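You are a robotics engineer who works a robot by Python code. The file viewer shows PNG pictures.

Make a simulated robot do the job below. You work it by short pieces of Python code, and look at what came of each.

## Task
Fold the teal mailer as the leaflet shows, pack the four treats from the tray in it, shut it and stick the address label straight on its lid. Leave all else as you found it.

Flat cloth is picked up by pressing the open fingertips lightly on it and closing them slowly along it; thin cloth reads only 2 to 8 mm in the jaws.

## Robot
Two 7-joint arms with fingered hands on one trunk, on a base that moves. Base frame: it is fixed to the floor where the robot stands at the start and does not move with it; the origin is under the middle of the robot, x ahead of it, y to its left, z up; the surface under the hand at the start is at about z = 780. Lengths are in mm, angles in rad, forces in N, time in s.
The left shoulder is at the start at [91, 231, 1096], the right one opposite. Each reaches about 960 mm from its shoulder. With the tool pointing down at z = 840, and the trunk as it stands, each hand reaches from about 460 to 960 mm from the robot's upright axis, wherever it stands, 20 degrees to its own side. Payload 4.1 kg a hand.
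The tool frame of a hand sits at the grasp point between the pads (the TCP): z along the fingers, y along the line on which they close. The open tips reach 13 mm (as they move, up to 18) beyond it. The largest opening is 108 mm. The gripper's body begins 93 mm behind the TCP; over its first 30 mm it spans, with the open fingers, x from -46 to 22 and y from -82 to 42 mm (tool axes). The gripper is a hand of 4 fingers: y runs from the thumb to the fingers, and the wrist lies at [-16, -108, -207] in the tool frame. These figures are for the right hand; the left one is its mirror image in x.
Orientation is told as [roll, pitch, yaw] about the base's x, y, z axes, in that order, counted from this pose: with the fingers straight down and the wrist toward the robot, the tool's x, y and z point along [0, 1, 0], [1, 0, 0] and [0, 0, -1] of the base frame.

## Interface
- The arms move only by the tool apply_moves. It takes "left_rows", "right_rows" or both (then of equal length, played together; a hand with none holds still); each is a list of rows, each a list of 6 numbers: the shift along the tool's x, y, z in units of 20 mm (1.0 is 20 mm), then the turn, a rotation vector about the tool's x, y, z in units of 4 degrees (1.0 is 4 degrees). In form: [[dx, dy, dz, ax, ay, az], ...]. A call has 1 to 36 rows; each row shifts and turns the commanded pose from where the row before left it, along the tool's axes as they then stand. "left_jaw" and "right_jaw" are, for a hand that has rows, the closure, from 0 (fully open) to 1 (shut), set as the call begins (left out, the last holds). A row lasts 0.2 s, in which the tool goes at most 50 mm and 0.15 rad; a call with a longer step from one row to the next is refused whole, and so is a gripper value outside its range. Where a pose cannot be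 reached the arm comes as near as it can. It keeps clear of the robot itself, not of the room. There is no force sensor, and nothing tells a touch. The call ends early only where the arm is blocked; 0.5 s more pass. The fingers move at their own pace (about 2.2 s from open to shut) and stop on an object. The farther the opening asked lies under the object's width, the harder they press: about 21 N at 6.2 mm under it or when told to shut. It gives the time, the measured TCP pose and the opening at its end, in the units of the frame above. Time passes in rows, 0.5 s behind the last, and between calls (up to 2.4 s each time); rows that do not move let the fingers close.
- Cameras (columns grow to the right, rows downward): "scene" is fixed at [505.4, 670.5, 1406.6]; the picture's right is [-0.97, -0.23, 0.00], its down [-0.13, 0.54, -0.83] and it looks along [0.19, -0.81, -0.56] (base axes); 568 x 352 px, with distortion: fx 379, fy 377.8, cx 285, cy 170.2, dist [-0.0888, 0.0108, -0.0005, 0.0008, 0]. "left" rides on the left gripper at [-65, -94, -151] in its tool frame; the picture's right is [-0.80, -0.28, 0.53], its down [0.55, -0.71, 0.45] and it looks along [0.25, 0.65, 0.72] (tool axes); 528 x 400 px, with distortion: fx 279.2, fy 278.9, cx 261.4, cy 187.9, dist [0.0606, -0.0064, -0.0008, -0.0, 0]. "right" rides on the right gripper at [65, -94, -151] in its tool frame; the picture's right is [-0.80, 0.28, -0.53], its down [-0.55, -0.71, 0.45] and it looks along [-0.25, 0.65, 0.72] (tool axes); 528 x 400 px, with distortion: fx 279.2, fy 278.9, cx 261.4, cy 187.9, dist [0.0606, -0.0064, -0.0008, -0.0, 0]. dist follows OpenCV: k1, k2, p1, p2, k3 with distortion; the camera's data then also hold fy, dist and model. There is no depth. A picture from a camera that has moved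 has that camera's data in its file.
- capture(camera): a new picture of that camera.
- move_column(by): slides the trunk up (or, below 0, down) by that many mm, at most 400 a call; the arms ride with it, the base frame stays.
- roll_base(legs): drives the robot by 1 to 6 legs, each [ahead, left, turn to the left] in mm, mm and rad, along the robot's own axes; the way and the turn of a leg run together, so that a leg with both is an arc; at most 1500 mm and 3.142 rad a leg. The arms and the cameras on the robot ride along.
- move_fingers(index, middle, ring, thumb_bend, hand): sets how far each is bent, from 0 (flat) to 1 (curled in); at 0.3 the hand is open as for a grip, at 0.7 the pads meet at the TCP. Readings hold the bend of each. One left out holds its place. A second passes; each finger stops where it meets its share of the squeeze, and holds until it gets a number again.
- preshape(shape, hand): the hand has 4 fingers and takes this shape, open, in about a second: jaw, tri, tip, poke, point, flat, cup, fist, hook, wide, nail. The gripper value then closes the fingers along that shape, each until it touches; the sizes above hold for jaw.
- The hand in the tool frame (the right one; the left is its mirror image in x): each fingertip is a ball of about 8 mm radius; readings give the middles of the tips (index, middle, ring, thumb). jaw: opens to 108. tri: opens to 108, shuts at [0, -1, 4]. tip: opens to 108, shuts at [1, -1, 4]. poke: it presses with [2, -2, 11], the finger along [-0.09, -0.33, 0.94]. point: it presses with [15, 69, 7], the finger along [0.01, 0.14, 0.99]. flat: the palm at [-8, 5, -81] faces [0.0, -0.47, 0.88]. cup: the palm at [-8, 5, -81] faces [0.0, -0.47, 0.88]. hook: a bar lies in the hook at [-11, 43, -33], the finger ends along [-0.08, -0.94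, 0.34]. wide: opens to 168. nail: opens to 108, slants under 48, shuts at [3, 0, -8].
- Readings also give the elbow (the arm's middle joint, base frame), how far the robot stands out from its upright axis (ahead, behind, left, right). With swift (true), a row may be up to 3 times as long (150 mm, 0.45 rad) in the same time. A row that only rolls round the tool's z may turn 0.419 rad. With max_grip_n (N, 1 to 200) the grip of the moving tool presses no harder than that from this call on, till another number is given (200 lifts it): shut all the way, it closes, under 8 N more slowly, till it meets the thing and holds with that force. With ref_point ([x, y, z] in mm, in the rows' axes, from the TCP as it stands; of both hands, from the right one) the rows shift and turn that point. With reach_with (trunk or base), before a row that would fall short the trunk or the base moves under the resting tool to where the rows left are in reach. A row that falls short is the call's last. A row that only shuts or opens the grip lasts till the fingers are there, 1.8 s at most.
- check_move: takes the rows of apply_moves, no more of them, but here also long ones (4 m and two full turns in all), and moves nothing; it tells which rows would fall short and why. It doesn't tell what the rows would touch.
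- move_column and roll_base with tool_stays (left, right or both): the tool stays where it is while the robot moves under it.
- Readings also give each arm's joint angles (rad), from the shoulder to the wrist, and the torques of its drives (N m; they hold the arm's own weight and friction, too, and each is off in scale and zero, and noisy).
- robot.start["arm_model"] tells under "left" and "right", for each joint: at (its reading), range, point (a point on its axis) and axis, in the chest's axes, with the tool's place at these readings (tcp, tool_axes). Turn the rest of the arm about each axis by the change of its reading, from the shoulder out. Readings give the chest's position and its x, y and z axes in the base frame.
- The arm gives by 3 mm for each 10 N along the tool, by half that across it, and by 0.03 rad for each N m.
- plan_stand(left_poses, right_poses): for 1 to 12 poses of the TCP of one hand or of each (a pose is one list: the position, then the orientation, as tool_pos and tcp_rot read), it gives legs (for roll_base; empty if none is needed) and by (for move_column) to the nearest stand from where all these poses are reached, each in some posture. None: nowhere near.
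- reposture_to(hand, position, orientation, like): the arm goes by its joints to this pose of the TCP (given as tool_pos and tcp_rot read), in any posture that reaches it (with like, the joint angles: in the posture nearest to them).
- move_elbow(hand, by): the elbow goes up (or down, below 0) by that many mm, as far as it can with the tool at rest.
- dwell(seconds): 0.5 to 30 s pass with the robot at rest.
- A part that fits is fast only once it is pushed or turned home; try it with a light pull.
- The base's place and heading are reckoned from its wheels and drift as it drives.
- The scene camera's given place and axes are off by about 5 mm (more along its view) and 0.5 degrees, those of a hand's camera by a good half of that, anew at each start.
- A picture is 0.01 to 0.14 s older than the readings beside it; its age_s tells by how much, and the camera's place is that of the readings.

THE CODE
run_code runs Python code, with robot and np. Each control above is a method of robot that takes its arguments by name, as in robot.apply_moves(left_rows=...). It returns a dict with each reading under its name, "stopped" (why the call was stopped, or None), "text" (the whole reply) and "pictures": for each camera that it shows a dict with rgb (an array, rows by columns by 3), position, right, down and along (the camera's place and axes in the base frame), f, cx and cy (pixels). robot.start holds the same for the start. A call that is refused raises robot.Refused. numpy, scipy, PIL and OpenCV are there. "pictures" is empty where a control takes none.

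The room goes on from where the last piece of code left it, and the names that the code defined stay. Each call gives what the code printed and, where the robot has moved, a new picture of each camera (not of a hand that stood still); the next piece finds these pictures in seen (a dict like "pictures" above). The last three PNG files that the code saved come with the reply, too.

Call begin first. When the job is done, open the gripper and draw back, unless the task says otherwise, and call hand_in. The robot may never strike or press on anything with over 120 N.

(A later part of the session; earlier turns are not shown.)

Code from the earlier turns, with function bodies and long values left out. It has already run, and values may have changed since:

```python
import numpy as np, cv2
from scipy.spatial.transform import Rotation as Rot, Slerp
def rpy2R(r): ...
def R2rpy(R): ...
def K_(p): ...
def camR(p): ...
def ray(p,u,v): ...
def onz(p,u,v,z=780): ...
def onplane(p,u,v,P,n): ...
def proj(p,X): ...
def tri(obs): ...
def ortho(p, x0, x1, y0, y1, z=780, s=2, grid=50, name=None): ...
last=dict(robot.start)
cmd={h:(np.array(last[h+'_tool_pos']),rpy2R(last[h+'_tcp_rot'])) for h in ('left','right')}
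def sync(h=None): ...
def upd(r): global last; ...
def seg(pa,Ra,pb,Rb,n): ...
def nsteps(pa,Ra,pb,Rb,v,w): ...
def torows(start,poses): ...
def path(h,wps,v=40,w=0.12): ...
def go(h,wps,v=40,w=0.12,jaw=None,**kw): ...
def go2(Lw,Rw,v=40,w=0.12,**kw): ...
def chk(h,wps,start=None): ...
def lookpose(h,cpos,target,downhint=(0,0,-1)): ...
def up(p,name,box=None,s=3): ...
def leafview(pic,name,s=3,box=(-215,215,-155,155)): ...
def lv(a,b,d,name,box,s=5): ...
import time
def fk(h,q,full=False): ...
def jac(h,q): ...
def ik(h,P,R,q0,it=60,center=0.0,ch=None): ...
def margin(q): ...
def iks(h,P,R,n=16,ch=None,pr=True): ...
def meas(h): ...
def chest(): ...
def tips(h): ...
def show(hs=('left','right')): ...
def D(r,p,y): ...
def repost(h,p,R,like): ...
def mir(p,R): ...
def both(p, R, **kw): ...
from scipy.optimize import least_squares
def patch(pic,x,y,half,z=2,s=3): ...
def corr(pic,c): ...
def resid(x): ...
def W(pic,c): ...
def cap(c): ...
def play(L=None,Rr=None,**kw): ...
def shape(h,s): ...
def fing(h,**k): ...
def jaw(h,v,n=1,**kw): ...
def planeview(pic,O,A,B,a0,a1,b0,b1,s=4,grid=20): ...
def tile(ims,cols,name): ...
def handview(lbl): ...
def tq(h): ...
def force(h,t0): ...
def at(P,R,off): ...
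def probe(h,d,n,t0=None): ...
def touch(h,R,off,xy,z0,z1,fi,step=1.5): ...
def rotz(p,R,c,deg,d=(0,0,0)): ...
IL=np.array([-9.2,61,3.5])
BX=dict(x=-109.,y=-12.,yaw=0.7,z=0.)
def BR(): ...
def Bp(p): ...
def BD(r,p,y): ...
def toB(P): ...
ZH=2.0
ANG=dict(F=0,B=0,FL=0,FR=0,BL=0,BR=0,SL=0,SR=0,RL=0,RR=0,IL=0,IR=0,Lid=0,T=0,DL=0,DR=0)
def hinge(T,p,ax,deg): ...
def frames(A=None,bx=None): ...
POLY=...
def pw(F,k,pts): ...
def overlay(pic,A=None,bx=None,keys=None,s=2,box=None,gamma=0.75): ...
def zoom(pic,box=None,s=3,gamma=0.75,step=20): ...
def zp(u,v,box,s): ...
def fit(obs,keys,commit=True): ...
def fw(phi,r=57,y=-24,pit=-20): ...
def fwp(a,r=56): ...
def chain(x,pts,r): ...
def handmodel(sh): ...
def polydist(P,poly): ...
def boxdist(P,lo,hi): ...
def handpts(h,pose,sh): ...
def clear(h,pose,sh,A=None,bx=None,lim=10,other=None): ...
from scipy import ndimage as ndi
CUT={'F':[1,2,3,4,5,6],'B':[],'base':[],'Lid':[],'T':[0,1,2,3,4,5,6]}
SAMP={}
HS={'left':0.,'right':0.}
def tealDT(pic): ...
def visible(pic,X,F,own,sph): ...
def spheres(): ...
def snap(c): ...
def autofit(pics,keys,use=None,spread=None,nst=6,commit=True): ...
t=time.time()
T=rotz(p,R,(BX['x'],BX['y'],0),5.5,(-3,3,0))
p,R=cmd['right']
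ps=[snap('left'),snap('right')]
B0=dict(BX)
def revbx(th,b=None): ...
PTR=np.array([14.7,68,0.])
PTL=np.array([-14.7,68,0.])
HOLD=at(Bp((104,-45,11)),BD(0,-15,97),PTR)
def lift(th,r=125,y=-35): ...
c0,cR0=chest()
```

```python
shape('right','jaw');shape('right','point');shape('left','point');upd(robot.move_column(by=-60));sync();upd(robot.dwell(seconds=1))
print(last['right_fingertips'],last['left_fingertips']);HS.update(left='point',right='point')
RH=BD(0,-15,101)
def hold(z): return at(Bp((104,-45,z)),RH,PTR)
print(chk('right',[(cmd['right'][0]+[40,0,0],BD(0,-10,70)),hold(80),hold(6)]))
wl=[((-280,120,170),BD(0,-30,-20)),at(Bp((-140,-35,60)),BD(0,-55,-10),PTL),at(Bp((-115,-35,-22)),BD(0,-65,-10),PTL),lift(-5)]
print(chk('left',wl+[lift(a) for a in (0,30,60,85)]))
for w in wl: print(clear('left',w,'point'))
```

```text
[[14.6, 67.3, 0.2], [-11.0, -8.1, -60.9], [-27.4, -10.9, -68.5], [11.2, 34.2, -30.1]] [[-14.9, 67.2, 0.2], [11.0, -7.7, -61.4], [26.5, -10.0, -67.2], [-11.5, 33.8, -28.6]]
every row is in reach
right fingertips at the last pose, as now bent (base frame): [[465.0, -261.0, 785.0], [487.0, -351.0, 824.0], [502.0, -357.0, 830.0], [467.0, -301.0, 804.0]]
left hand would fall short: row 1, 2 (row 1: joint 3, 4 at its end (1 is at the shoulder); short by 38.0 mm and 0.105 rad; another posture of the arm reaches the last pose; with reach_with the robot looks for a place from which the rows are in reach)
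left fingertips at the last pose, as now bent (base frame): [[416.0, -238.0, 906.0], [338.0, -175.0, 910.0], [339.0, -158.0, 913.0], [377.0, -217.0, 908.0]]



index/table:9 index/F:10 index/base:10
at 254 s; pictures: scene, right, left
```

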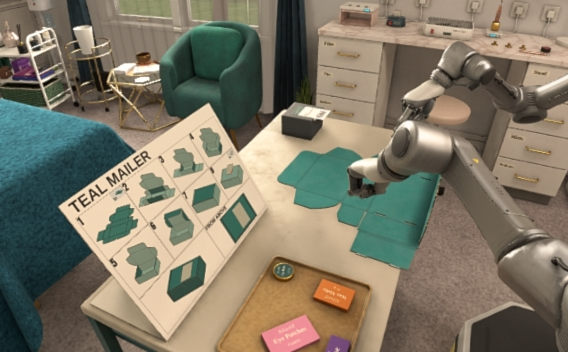

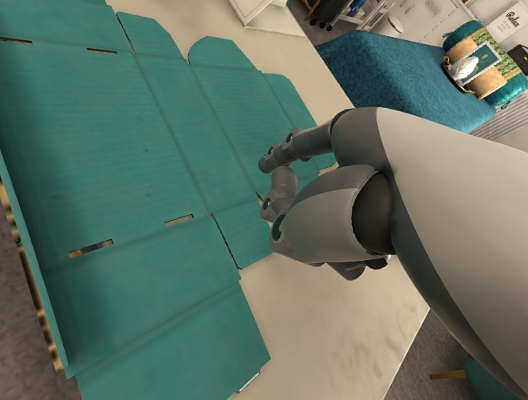

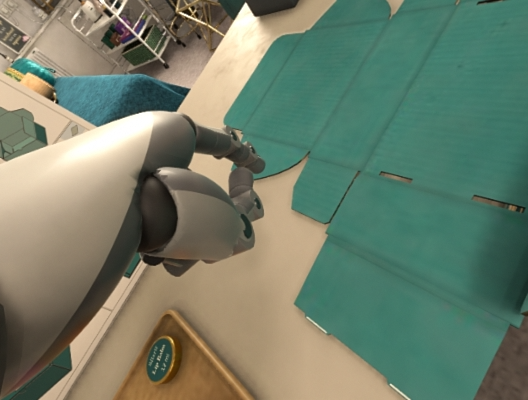

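```python
def pathclear(h,wps,sh,lim=6,**k):
    P=path(h,wps,v=12,w=0.08);out=[(i,clear(h,w,sh,lim=lim,**k)) for i,w in enumerate(P)]
    out=[o for o in out if o[1]];print(h,'steps',len(P),out if len(out)<8 else out[:4]+['...']+out[-3:])
def rchk(h,wps):
    P=path(h,wps,v=60,w=0.2)
    if len(P)>36: P=wps
    t=chk(h,P);print(t.split('\n')[0]);return 'every row' in t
go('right',[(cmd['right'][0]+[40,0,0],BD(0,-10,70)),hold(80),hold(22)]);TR=tq('right')
go('right',[hold(6)],v=4);print(force('right',TR),toB(tips('right')[0]),last['right_fingertips'][0]);show(['right'])
wl=[at(Bp((-30,20,130)),BD(0,-20,-20),PTL),at(Bp((-105,-35,100)),BD(0,-40,-10),PTL),at(Bp((-110,-35,30)),BD(0,-60,-10),PTL),at(Bp((-105,-35,-22)),BD(0,-65,-10),PTL),lift(-5)]
pathclear('left',wl,'point');rchk('left',wl+[lift(a) for a in (0,30,60,85)])
```

```text
[0.25293691 0.04999671 3.39420678] [103.09063256 -43.79079304   7.36354901] [15.3, 70.1, -0.4]
right pos [ -29.1 -137.   -11.3] rpy [ -0.1 -15.1  97.3] err [-0.1 -0.6  0.3] [ 0.1 -0.  -0.1] w 0.0 elb [-331. -354.  215.] q [ 0.82  0.44 -0.48  1.03  1.61 -1.44 -1.38]
t 258.7 stopped None
left steps 47 []
every row is in reach
at 259 s; pictures: scene, right
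```

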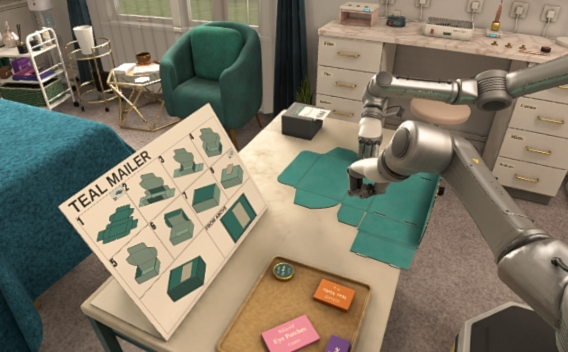

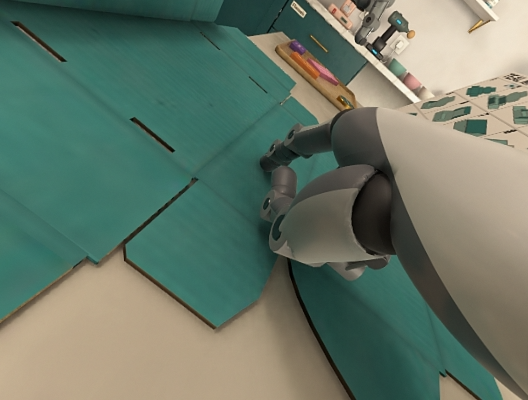

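```python
for z in (4,2,0,-2,-4,-6,-8):
    go('right',[hold(z)]);F=force('right',TR);print(z,F.round(1),toB(tips('right')[0]).round(1),last['right_fingertips'][0],(meas('right')[0]-cmd['right'][0]).round(1))
    if F[2]>12: break
up(cap('right'),'a.png',(180,80,440,340),s=4)
```

```text
4 [0.  0.3 4.9] [104.  -44.3   6.6] [15.3, 70.1, -0.4] [ 1.  -1.   1.3]
2 [0.7 0.2 8.6] [103.9 -45.    7.5] [15.3, 70.1, -0.4] [ 0.7 -1.5  3.5]
0 [ 1.1  0.3 11.8] [103.9 -44.9   7.7] [15.3, 70.1, -0.4] [ 0.7 -1.3  5.4]
-2 [ 0.5 -0.1 14.4] [104.5 -45.    8.1] [15.2, 68.0, -0.9] [0.7 0.7 7.6]
at 261 s; pictures: scene, a.png
```

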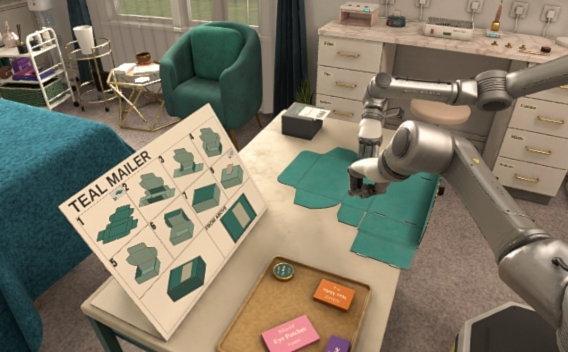

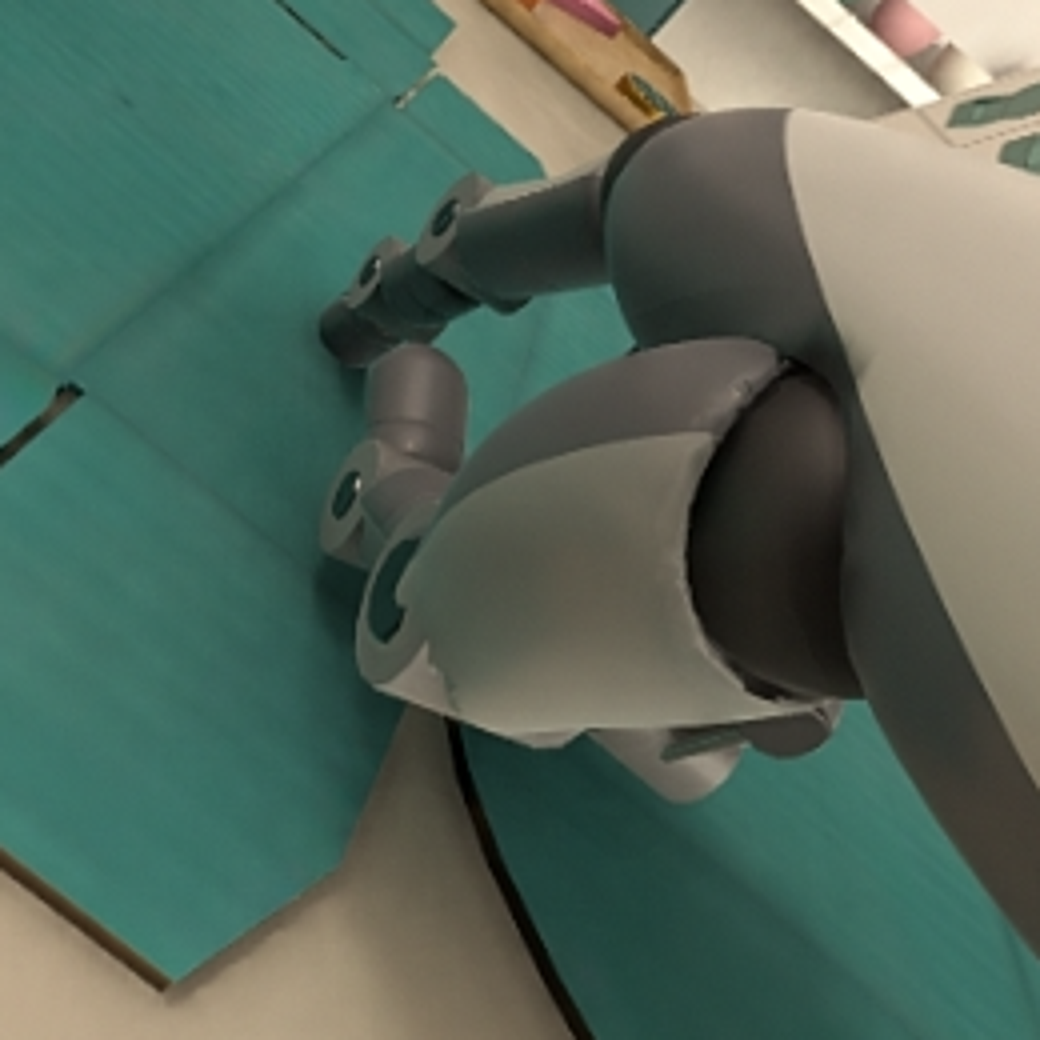

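```python
go('left',wl[:-1],v=30);go('left',[lift(-5)],v=8);show(['left'])
go('left',[lift(a) for a in np.arange(0,46,5)],v=12)
ps=[snap('left'),snap('right')]
tile([overlay(p,dict(B=45),revbx(45),s=1.2) for p in ps],2,'a.png');print(force('right',TR))
```

```text
left pos [-232.5  -34.5  -79. ] rpy [ -0.6 -64.7 -12.9] err [-0.7 -2.3  1. ] [-0.2  0.3  0.2] w 103.7 elb [-540.  320.   63.] q [ 0.23  0.31 -1.33  1.24 -1.74 -1.21  2.3 ]
t 267.6 stopped None
[ 0.50992187  3.13085376 16.11206406]
at 270 s; pictures: scene, left, a.png
```

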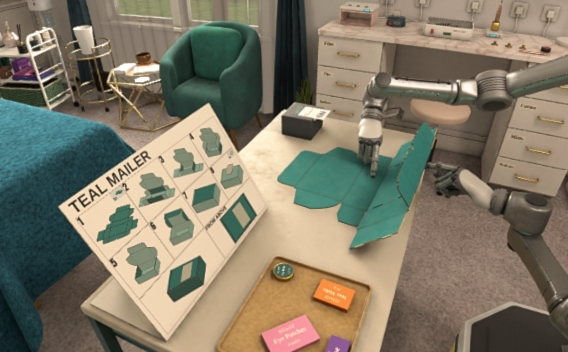

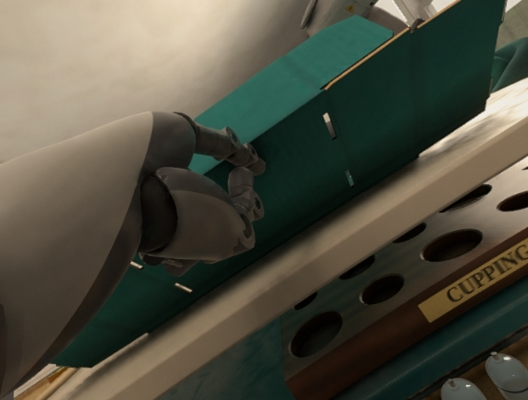

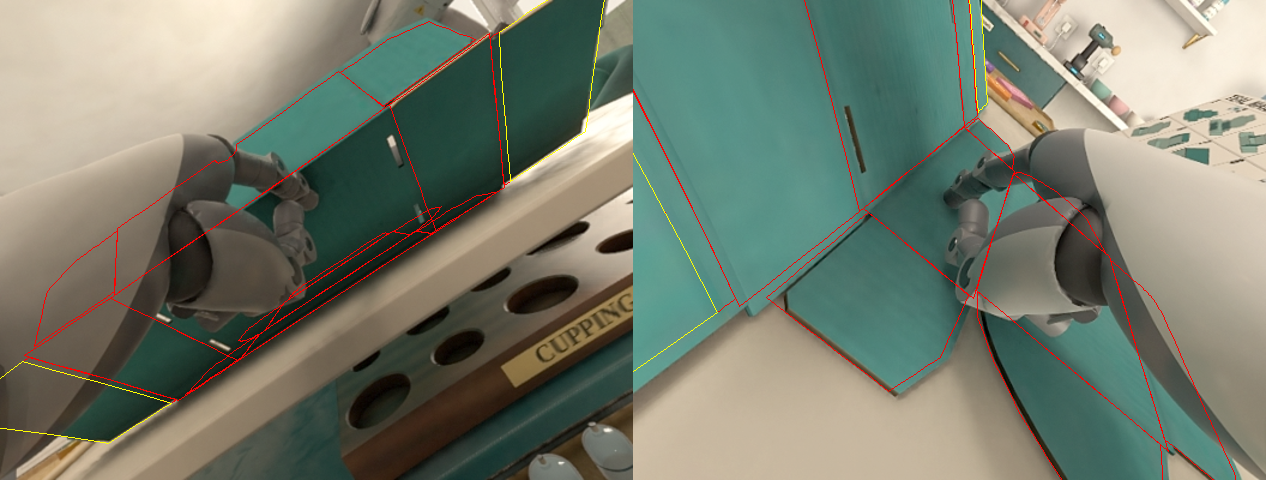

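```python
go('left',[lift(a) for a in list(np.arange(50,86,5))+[89]],v=12)
ps=[snap('left'),snap('right')]
tile([overlay(p,dict(B=87),revbx(87),s=1.2) for p in ps],2,'a.png');print(force('right',TR))
```

```text
[ 0.49058912  2.7997598  15.91508846]
at 273 s; pictures: scene, left, a.png
```

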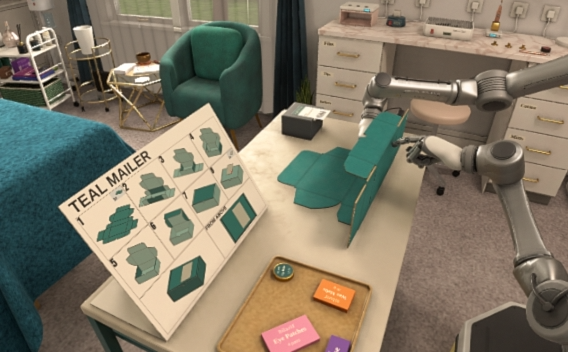

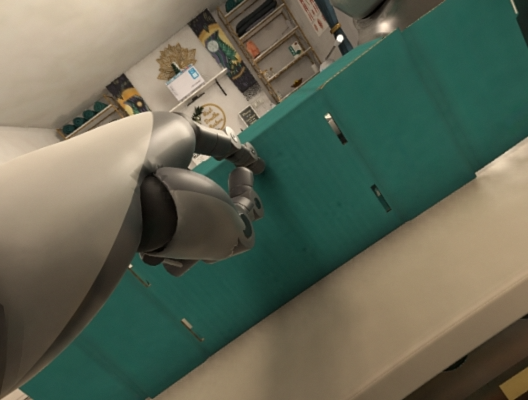

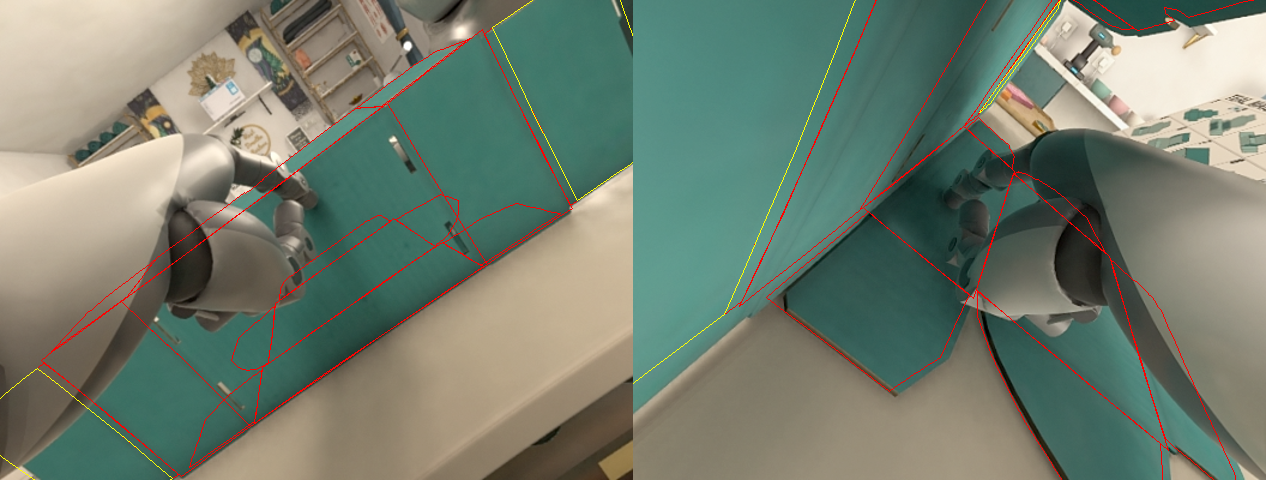

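```python
for th in (92,96,100): print(th,clear('right',meas('right'),'point',dict(B=th),revbx(th)))
go('left',[lift(a) for a in (92,96)],v=8);sc=cap('scene')
go('left',[lift(a) for a in np.arange(90,29,-5)],v=14)
ps=[snap('left'),snap('right'),snap('scene')]
ANG['B']=48;tile([overlay(p,dict(B=48),revbx(48),s=1.2) for p in ps[:2]]+[overlay(sc,dict(B=95),revbx(95),s=2,box=(200,60,500,300)),overlay(ps[2],dict(B=48),revbx(48),s=2,box=(200,60,500,300))],2,'a.png')
```

```text
92 index/B:-3 cam/IR:-2 index/table:0 thumb/B:7 thumb/BR:7 middle/B:9 middle/BR:9 middle/DR:9 middle/Lid:10
96 cam/IR:-9 index/B:-3 index/table:0 thumb/B:7 thumb/BR:7 wrist/FR:8 middle/B:9 middle/BR:9 middle/DR:9 middle/Lid:10
100 cam/IR:-17 index/B:-3 index/table:0 wrist/FR:1 thumb/B:7 thumb/BR:7 middle/B:9 middle/BR:9 middle/DR:9 middle/Lid:10
at 278 s; pictures: scene, left, a.png
```

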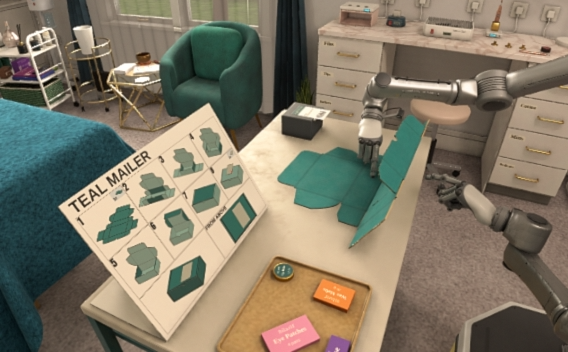

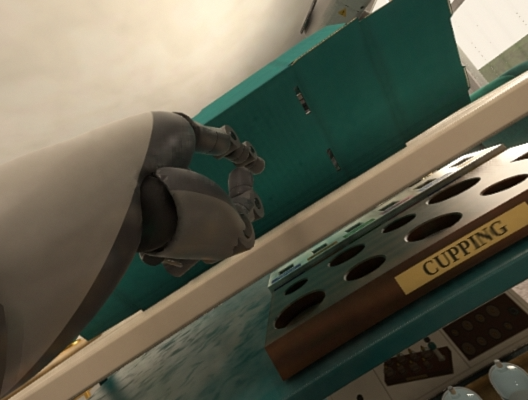

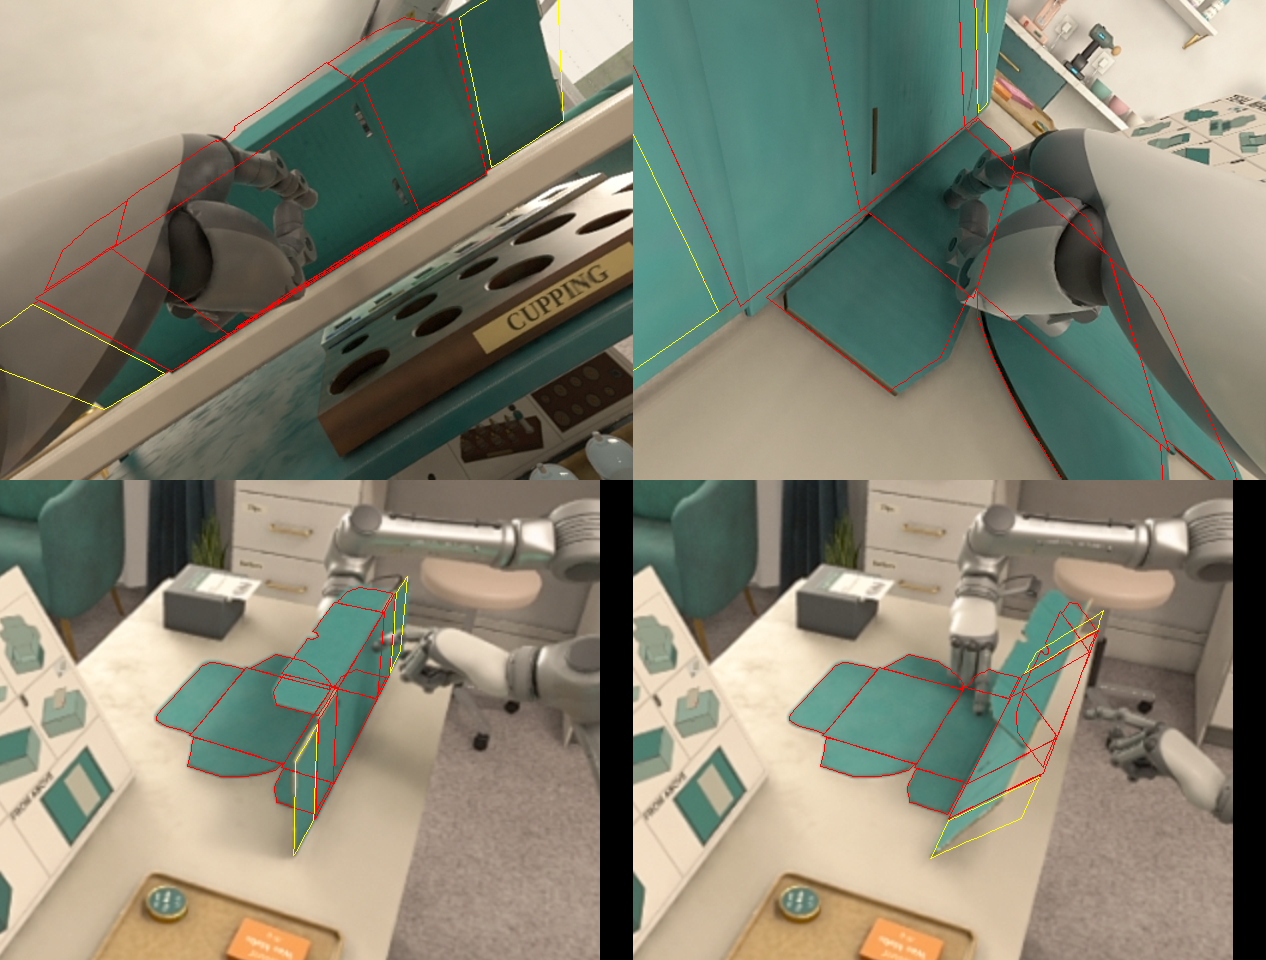

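```python
def tipdown(th,r=85,y=-135,gap=0):
    a=np.radians(th);o=10.5+gap;P=np.array([71.5-r*np.cos(a)+o*np.sin(a),y,ZH+r*np.sin(a)+o*np.cos(a)])
    return at(Bp(P),BD(0,-15,92),PTR)
go('left',[at(Bp((-130,-10,70)),BD(0,-45,-10),PTL)])
for th in (60,50,40,30,20,10,0): print(th,clear('right',tipdown(th),'point',dict(B=60),revbx(th),lim=12),'|',clear('right',tipdown(th),'point',dict(B=60),revbx(0),lim=12) if th<31 else '')
wr=[hold(30),at(Bp((100,-135,45)),RH,PTR),tipdown(60,gap=15)]
pathclear('right',wr,'point',A=dict(B=60),bx=revbx(60));rchk('right',wr+[tipdown(30),tipdown(0)])
```

```text
60 index/SR:1 index/FR:3 palm/FR:9 middle/FR:10 | 
50 index/SR:1 index/FR:10 | 
40 index/SR:1 | 
30 index/SR:1 | 
20 index/SR:1 | 
10 index/SR:1 | 
0 index/SR:1 index/table:4 | index/SR:1 index/table:4
right steps 18 [(0, 'index/B:-3 index/table:1')]
every row is in reach
at 279 s; pictures: scene, right, left
```

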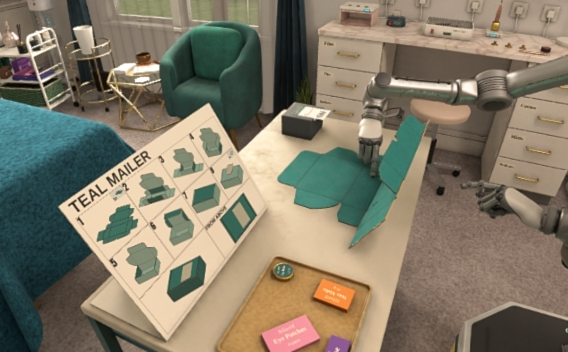

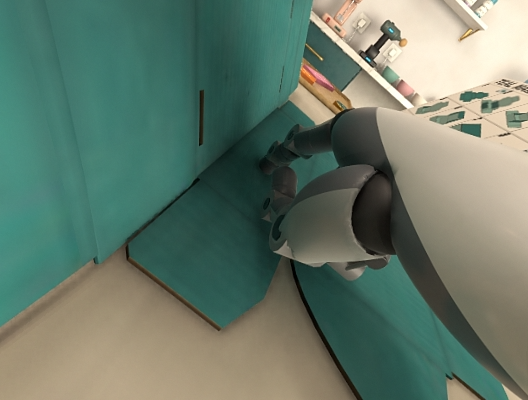

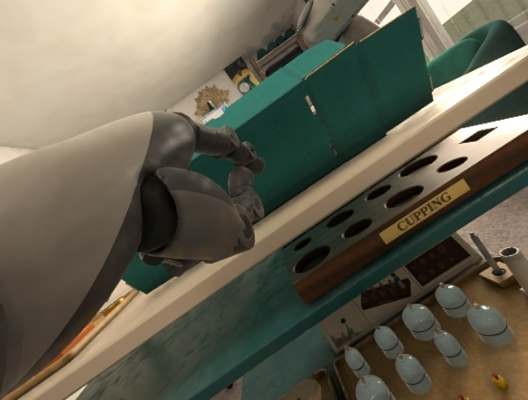

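```python
go('right',[hold(30)],v=8);go('right',[wr[1],tipdown(60,r=78,gap=15)],v=15)
go('right',[tipdown(a,r=78) for a in np.arange(62,4,-4)],v=6)
ANG['B']=58
ps=[snap('left'),snap('right'),snap('scene')];autofit(ps,['x','y','yaw','B','Lid','F'])
tile([overlay(p,s=1.2) for p in ps[:2]]+[overlay(ps[2],s=2,box=(200,60,500,300))],2,'a.png')
```

```text
{'x': -154.1, 'y': -39.1, 'yaw': -2.2, 'B': 52.3, 'Lid': 1.0, 'F': 86.8} n 1151 inl 0.62
at 287 s; pictures: scene, right, a.png
```

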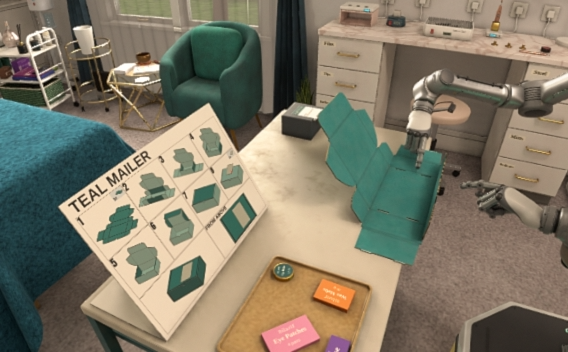

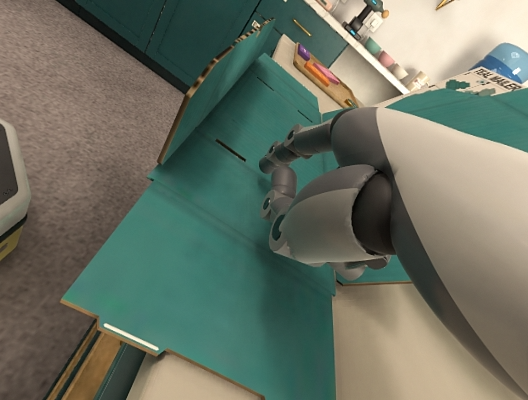

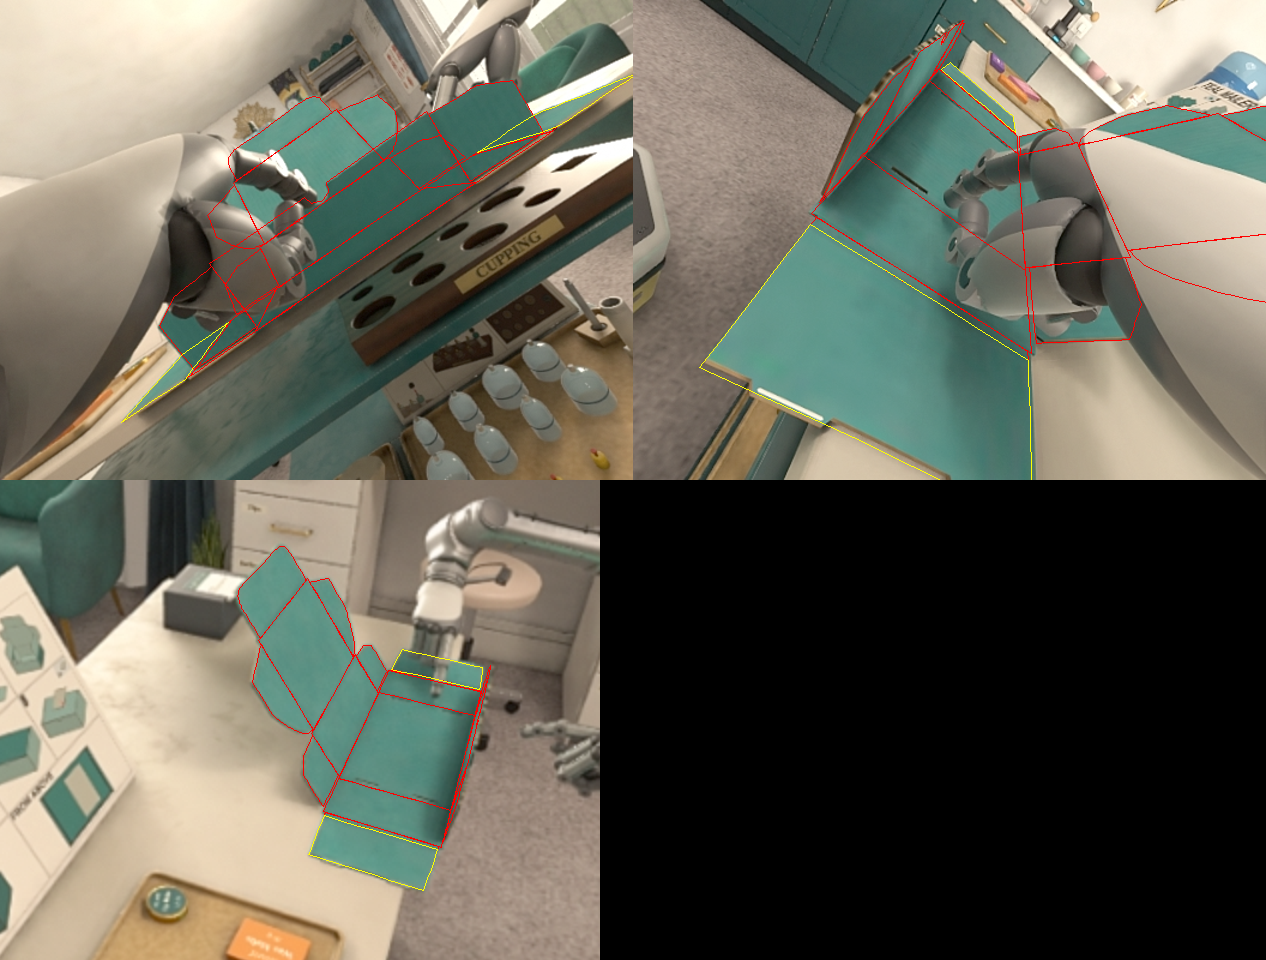

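```python
ANG['Lid']=0
def Ry(d): return Rot.from_euler('y',d,degrees=True).as_matrix()
def Rx(d): return Rot.from_euler('x',d,degrees=True).as_matrix()
def Rz(d): return Rot.from_euler('z',d,degrees=True).as_matrix()
def bw(phi,r=56,y=-92,gap=0,pit=-22,yaw=104):
    a=np.radians(phi);o=9.5+gap;P=np.array([71.5+r*np.cos(a)+o*np.sin(a),y,ZH+r*np.sin(a)-o*np.cos(a)])
    return at(Bp(P),BR()@Ry(np.interp(phi,[50,90,135],[38,4,-8]))@D(0,pit,yaw),PTR)
def hold2(z,x=-8): return at(Bp((x,-82,z)),BD(0,-8,-8),IL)
print(clear('left',hold2(11),0.,lim=12))
for ph in (45,52,60,75,90,105,120,132):
    lid=min(0,115-ph)
    print(ph,'R:',clear('right',bw(ph),'point',dict(B=ph,Lid=lid),lim=8),' L:',clear('left',hold2(11),0.,dict(B=ph,Lid=lid),lim=8,other=(bw(ph),'point')))
c0,cR0=chest()
for dz in (0,-100):
    ch=(c0+[0,0,dz],cR0);print(dz)
    iks('left',*hold2(11),n=8,ch=ch)
    for ph in (50,90,130): iks('right',*bw(ph),n=10,ch=ch);print()
```

```text
index/base:-1 middle/base:-1 index/table:3 middle/table:3 ring/base:3 ring/table:7
45 R: ring/table:-2 index/B:0 index/BR:3 index/DR:3 index/Lid:3 middle/table:6  L: index/base:-1 middle/base:-1 index/table:3 middle/table:3 ring/base:3 ring/table:7
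52 R: index/B:0 index/BR:4 index/DR:4 index/Lid:4 ring/table:5  L: index/base:-1 middle/base:-1 index/table:3 middle/table:3 ring/base:3 ring/table:7
60 R: index/B:0 index/DR:4 index/Lid:4 index/BR:5  L: index/base:-1 middle/base:-1 index/table:3 middle/table:3 ring/base:3 ring/table:7
75 R: index/B:0 index/BR:5 index/DR:5 index/Lid:5  L: index/base:-1 middle/base:-1 index/table:3 middle/table:3 ring/base:3 ring/table:7
90 R: index/B:0 index/Lid:5 index/BR:6 index/DR:6  L: index/base:-1 middle/base:-1 index/table:3 middle/table:3 ring/base:3 ring/table:7
105 R: index/B:0 index/BR:7 index/DR:7 index/Lid:7  L: index/base:-1 middle/base:-1 index/table:3 middle/table:3 ring/base:3 ring/table:7
120 R: index/B:0 index/Lid:8  L: index/base:-1 middle/base:-1 index/table:3 middle/table:3 ring/base:3 ring/table:7
132 R: index/B:0  L: index/base:-1 middle/base:-1 index/table:3 middle/table:3 ring/base:3 ring/table:7
0
left [ 0.34  0.04 -1.09  1.84 -0.35 -1.53  1.  ] m 0.44 elb [-497.  216.   69.] wr [-355.  -61.  196.]
left [ 1.68  0.13 -1.97  1.79 -2.5   1.25 -0.89] m 0.37 elb [-247.  131.  448.] wr [-354.  -61.  196.]

right [ 1.01  0.63 -1.36  0.54 -0.51  1.47  1.14] m 0.5 elb [-307. -387.  281.] wr [  11. -364.  177.]
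right [ 0.88  0.57 -0.55  0.92  1.93 -1.57 -1.49] m 0.44 elb [-323. -389.  253.] wr [  11. -364.  177.]
right [ 1.4   0.51 -2.34  0.54 -2.69 -1.46 -2.09] m 0.17 elb [-252. -319.  380.] wr [  11. -364.  177.]
right [ 1.29  0.09  1.83  0.52 -0.6  -1.96 -2.12] m 0.05 elb [-258. -226.  320.] wr [  11. -364.  177.]

right [ 0.8   0.77 -1.    0.97 -0.85  1.27  1.21] m 0.74 elb [-363. -454.  256.] wr [ -51. -362.  186.]
right [ 0.68  0.69 -0.52  1.35  1.87 -1.39 -1.45] m 0.62 elb [-382. -445.  221.] wr [ -51. -362.  186.]
right [ 1.52  0.69 -2.33  1.03 -2.7  -1.11 -2.37] m 0.17 elb [-261. -368.  447.] wr [ -51. -362.  186.]
right [ 1.41 -0.07  2.06  0.97 -0.84 -1.99 -2.53] m 0.02 elb [-261. -154.  341.] wr [ -51. -362.  186.]

-100
left [ 1.86  0.25 -1.86  1.92 -2.32  1.25 -0.95] m 0.54 elb [-252.  149.  434.] wr [-354.  -61.  196.]
left [ 0.42 -0.07 -0.98  1.99 -0.33 -1.77  0.83] m 0.23 elb [-475.  171.  -16.] wr [-355.  -61.  196.]

right [ 1.03  0.76 -1.12  0.8  -0.69  1.48  1.39] m 0.53 elb [-314. -430.  218.] wr [  11. -364.  177.]
right [ 0.92  0.7  -0.55  1.16  2.03 -1.57 -1.27] m 0.44 elb [-326. -428.  188.] wr [  11. -364.  177.]
right [ 1.62  0.66 -2.34  0.84 -2.71 -1.39 -2.04] m 0.15 elb [-255. -346.  380.] wr [  11. -364.  177.]

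right [ 0.85  0.87 -0.89  1.15 -0.89  1.31  1.42] m 0.7 elb [-362. -479.  194.] wr [ -51. -362.  186.]
right [ 0.75  0.8  -0.49  1.52  1.96 -1.4  -1.26] m 0.6 elb [-375. -472.  163.] wr [ -51. -362.  186.]
right [ 1.73  0.81 -2.35  1.22 -2.72 -1.09 -2.28] m 0.14 elb [-278. -386.  431.] wr [ -51. -362.  186.]
at 287 s; pictures: none, as the robot has not moved
```

```python
p,R=cmd['right'];wr=[(p+[0,0,40],R),(p+[-10,-130,150],BD(0,-20,80))]
wl=[at(Bp((-130,0,150)),BD(0,-25,-10),PTL),(Bp((-130,40,190)),BD(0,-10,-10))]
pathclear('right',wr,'point');pathclear('left',wl,'point');rchk('right',wr);rchk('left',wl)
go('right',wr);go('left',wl);shape('left','jaw');HS['left']=0.
upd(robot.roll_base(legs=[[80,0,0]]));upd(robot.move_column(by=-40));sync();show();print(chest()[0])
ps=[snap('left'),snap('right')];autofit(ps,['x','y','yaw','B','Lid','F'])
tile([overlay(p,s=1.2) for p in ps[:2]],2,'a.png')
```

```text
right steps 19 []
left steps 17 []
every row is in reach
left hand would fall short: row 2, 4 (row 2: the arm would meet the robot's body; short by 18.0 mm and 0.07 rad; another posture of the arm reaches the last pose; with reach_with the robot looks for a place from which the rows are in reach)
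TEXT ["left hand out of reach, approached as far as the arm can: row 3 (row 3: the arm would meet the robot's body; short by 18.0 mm and 0.07 rad)"]
STOPPED None
left pos [-342.5   -7.5  101.1] rpy [  0.  -28.4 -12.4] err [-60.1 -13.5 -88.9] [ -3.9 -18.   -0.1] w 103.8 elb [-634.  310.   50.] q [-0.    0.27 -1.28  2.36 -0.89 -1.44  0.91]
t 290.6 stopped None
Traceback (most recent call last):
  File "code60", line 5, in <module>
    go('right',wr);go('left',wl);shape('left','jaw');HS['left']=0.
                   ~~^^^^^^^^^^^
  File "code3", line 54, in go
    return play(P,None,**kw) if h=='left' else play(None,P,**kw)
           ~~~~^^^^^^^^^^^^^
  File "code17", line 18, in play
    raise RuntimeError('move ended early')
RuntimeError: move ended early
at 291 s; pictures: scene, right, left
```

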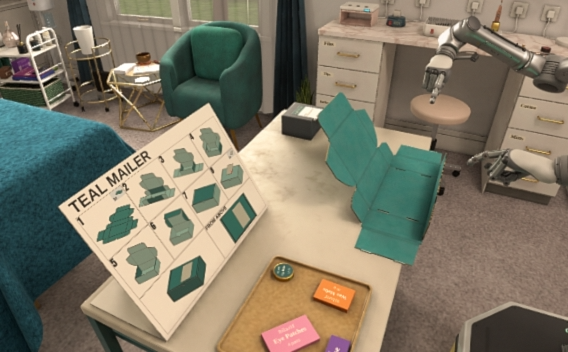

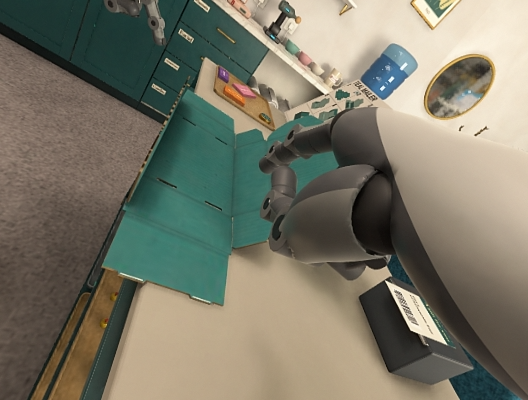

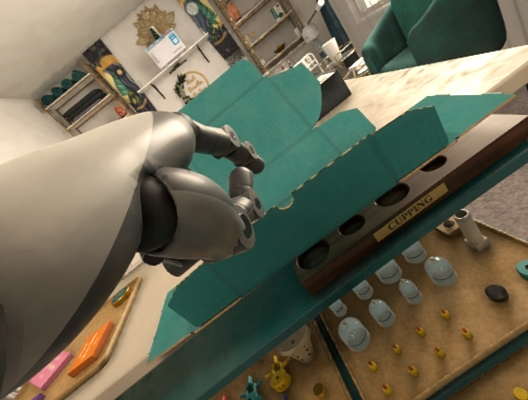

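```python
def sgo(h,wps,sh=None,lim=6,A=None,bx=None,**k):
    if sh is not False: pathclear(h,wps,HS[h] if sh is None else sh,lim=lim,A=A,bx=bx,other=(cmd['left' if h=='right' else 'right'],HS['left' if h=='right' else 'right']))
    if not rchk(h,wps): raise RuntimeError('not in reach')
    return go(h,wps,**k)
sgo('left',[((-270,20,115),BD(0,-15,-15)),((-250,60,125),BD(0,-5,-20))])
shape('left','jaw');HS['left']=0.
print(clear('left',(cmd['left'][0]+[80,0,-40],cmd['left'][1]),0.,lim=25),'|',clear('right',(cmd['right'][0]+[80,0,-40],cmd['right'][1]),'point',lim=25))
```

```text
left steps 11 []
every row is in reach
thumb/FL:-1 thumb/F:6 |
at 293 s; pictures: scene, left
```

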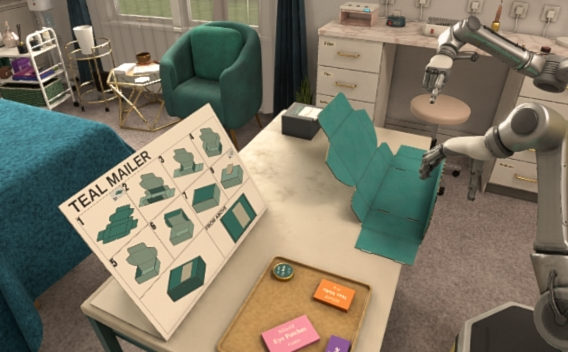

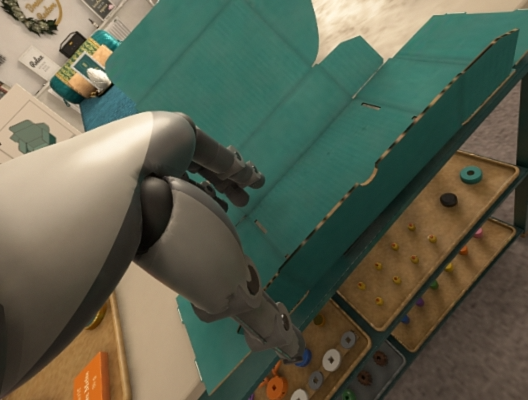

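```python
upd(robot.roll_base(legs=[[80,0,0]]));sync();show();print(chest()[0])
ps=[snap('left'),snap('right')];autofit(ps,['x','y','yaw','B','Lid','F'])
tile([overlay(p,s=1.2) for p in ps[:2]],2,'a.png')
wl=[hold2(110),hold2(24)];pathclear('left',wl,0.);rchk('left',wl+[hold2(5)])
wr=[(bw(52,y=-230,gap=10)[0]+[0,0,40],bw(52,pit=-18,yaw=95)[1]),bw(52,y=-200,gap=8,pit=-18,yaw=95),bw(52,y=-95,gap=6,pit=-18,yaw=95)]
pathclear('right',wr,'point');rchk('right',wr+[bw(a,pit=-18,yaw=97) for a in (70,90,110,132)])
```

```text
left pos [-166.2   61.9  129. ] rpy [ -0.2  -5.1 -22.1] err [0. 0. 0.] [0. 0. 0.] w 104.7 elb [-406.  319.   80.] q [ 0.33  0.3  -0.74  2.47  0.08 -1.83  0.61]
right pos [ -84.  -351.8  150.6] rpy [ -0.1 -19.8  77.9] err [0. 0. 0.] [0. 0. 0.] w 103.8 elb [-443. -553.  233.] q [ 0.3   0.98 -0.    1.82  1.9  -1.4  -0.93]
t 294.8 stopped None
[-628.52757607   -4.11048859  425.6       ]
{'x': -153.5, 'y': -37.3, 'yaw': -2.3, 'B': 51.5, 'Lid': 2.4, 'F': 86.1} n 785 inl 0.68
left steps 23 []
every row is in reach
right steps 24 [(20, 'index/BR:6'), (21, 'index/BR:6'), (22, 'index/B:5 index/BR:6'), (23, 'index/B:5')]
right hand would fall short: row 4, 5 (row 4: joint 6 at its end (1 is at the shoulder); short by 3.0 mm and 0.017 rad; another posture of the arm reaches the last pose; with reach_with the robot looks for a place from which the rows are in reach)
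at 295 s; pictures: scene, right, left, a.png
```

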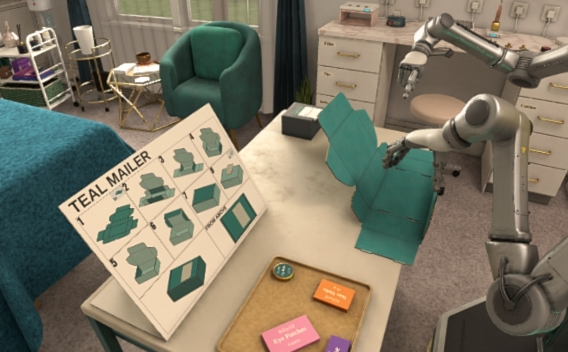

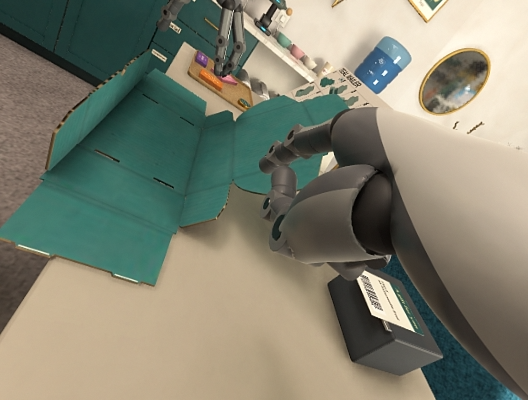

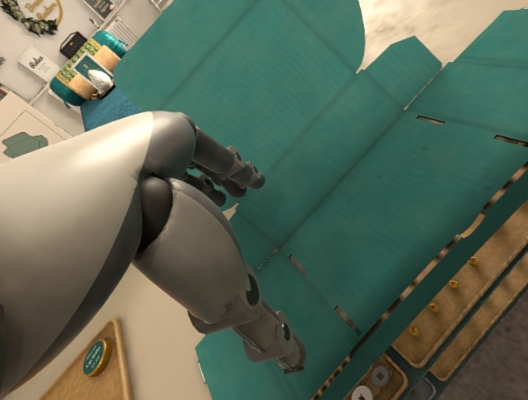

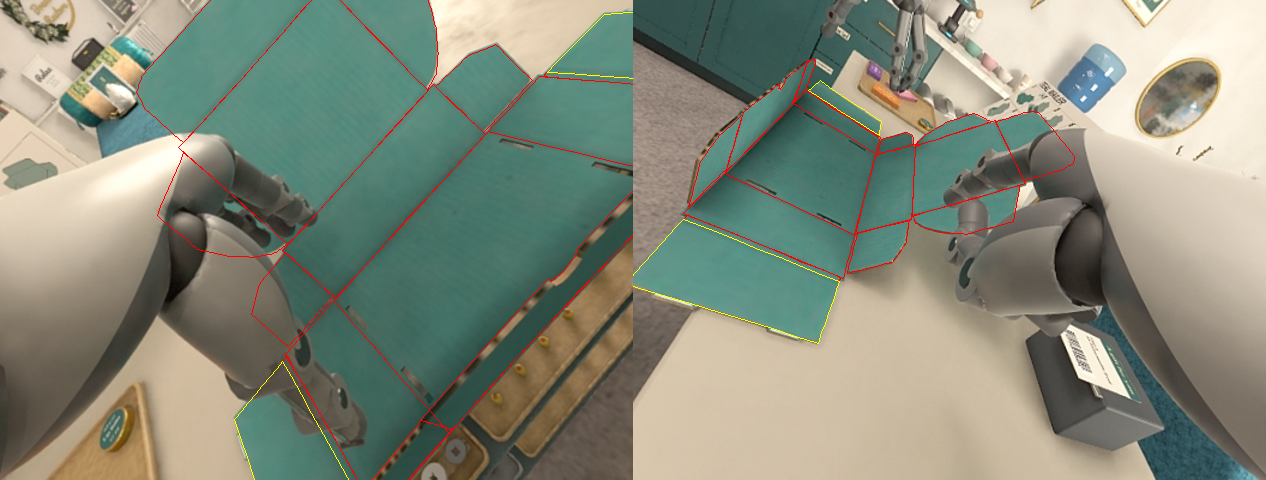

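```python
go('left',wl);TL=tq('left');go('left',[hold2(6)],v=4);print(force('left',TL),toB(tips('left')).round(1));show(['left'])
def bw(phi,r=57,y=None,gap=0,pit=-18):
    y=np.interp(phi,[52,80],[-101,-90]) if y is None else y
    a=np.radians(phi);o=8.5+gap;P=np.array([71.5+r*np.cos(a)+o*np.sin(a),y,ZH+r*np.sin(a)-o*np.cos(a)])
    return at(Bp(P),BR()@Ry(np.interp(phi,[50,90,135],[30,4,-8]))@D(0,pit,np.interp(phi,[52,100],[90,102])),PTR)
wr=[(bw(52,y=-230,gap=10)[0]+[0,0,40],bw(52)[1]),bw(52,y=-200,gap=12),bw(52,gap=8)]
pathclear('right',wr,'point');rchk('right',wr+[bw(a) for a in (70,90,110,132)])
for ph in (52,60,75,90,132): print(ph,clear('right',bw(ph),'point',dict(B=ph,Lid=min(0,120-ph)),lim=8))
```

```text
[-2.60238024 -0.98650262 11.41242731] [[  -8.7  -81.3   10.5]
 [  -3.8  -62.8   11.1]
 [  -2.3  -44.2   15. ]
 [-125.4  -47.9   -5.9]]
left pos [-223.1  -98.3    5.5] rpy [  0.1  -8.9 -10.5] err [-0.1  0.7  4.5] [-0.  -0.9 -0.2] w 104.2 elb [-442.  241.   58.] q [ 0.28  0.1  -1.28  1.99 -0.46 -1.64  1.12]
t 298.4 stopped None
right steps 24 [(22, 'index/DR:4 index/BR:6'), (23, 'index/DR:1 palm/DR:3 index/B:5 index/BR:5')]
every row is in reach
52 index/DR:-8 palm/DR:-5 index/B:-2 index/BR:-2 index/Lid:2 thumb/BR:2 thumb/DR:8
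60 index/DR:-3 palm/DR:-2 index/B:-1 index/BR:-1 index/Lid:1 thumb/BR:4 thumb/DR:8
75 index/B:-1 index/DR:1 index/Lid:1 index/BR:2 thumb/BR:8
90 index/B:-1 index/DR:3 index/Lid:3 index/BR:5
132 index/B:-1 index/Lid:7
at 298 s; pictures: scene, left
```

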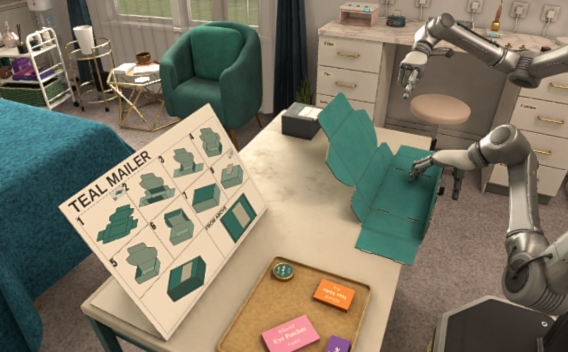

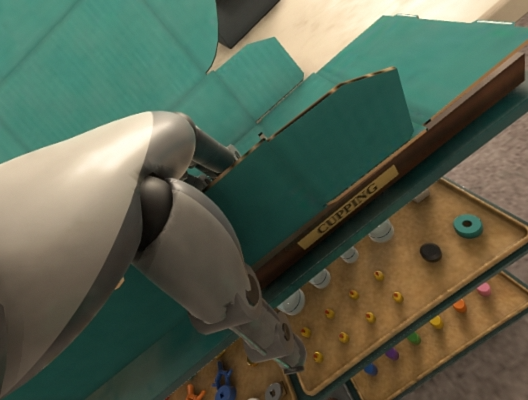

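```python
go('left',[hold2(3.5)],v=4);print(force('left',TL))
go('right',[wr[0],bw(52,y=-200,gap=14)],v=30);go('right',[bw(52,gap=12)],v=12)
go('right',[bw(a) for a in np.arange(52,98,4)],v=8);show(['right']);print(toB(tips('right')[0]))
ANG['B']=92;ANG['Lid']=0
ps=[snap('left'),snap('right'),snap('scene')];autofit(ps,['x','y','yaw','B','Lid'],nst=3)
tile([overlay(p,s=1.2) for p in ps[:2]]+[overlay(ps[2],s=2,box=(220,50,520,290))],2,'a.png')
```

```text
[ 3.01524818 -6.01558511  7.84252654]
right pos [ -58.4 -191.5   37.6] rpy [  2.5 -18.4  97.6] err [1.3 0.3 0.1] [ 0.  -0.  -0.4] w 103.8 elb [-343. -448.  179.] q [ 0.53  0.65 -0.36  1.6   1.72 -1.5  -1.13]
t 306.2 stopped None
[ 76.73227981 -89.87006145  59.07761383]
{'x': -153.5, 'y': -35.6, 'yaw': -2.2, 'B': 95.6, 'Lid': -0.6} n 996 inl 0.64
at 306 s; pictures: scene, right, a.png
```

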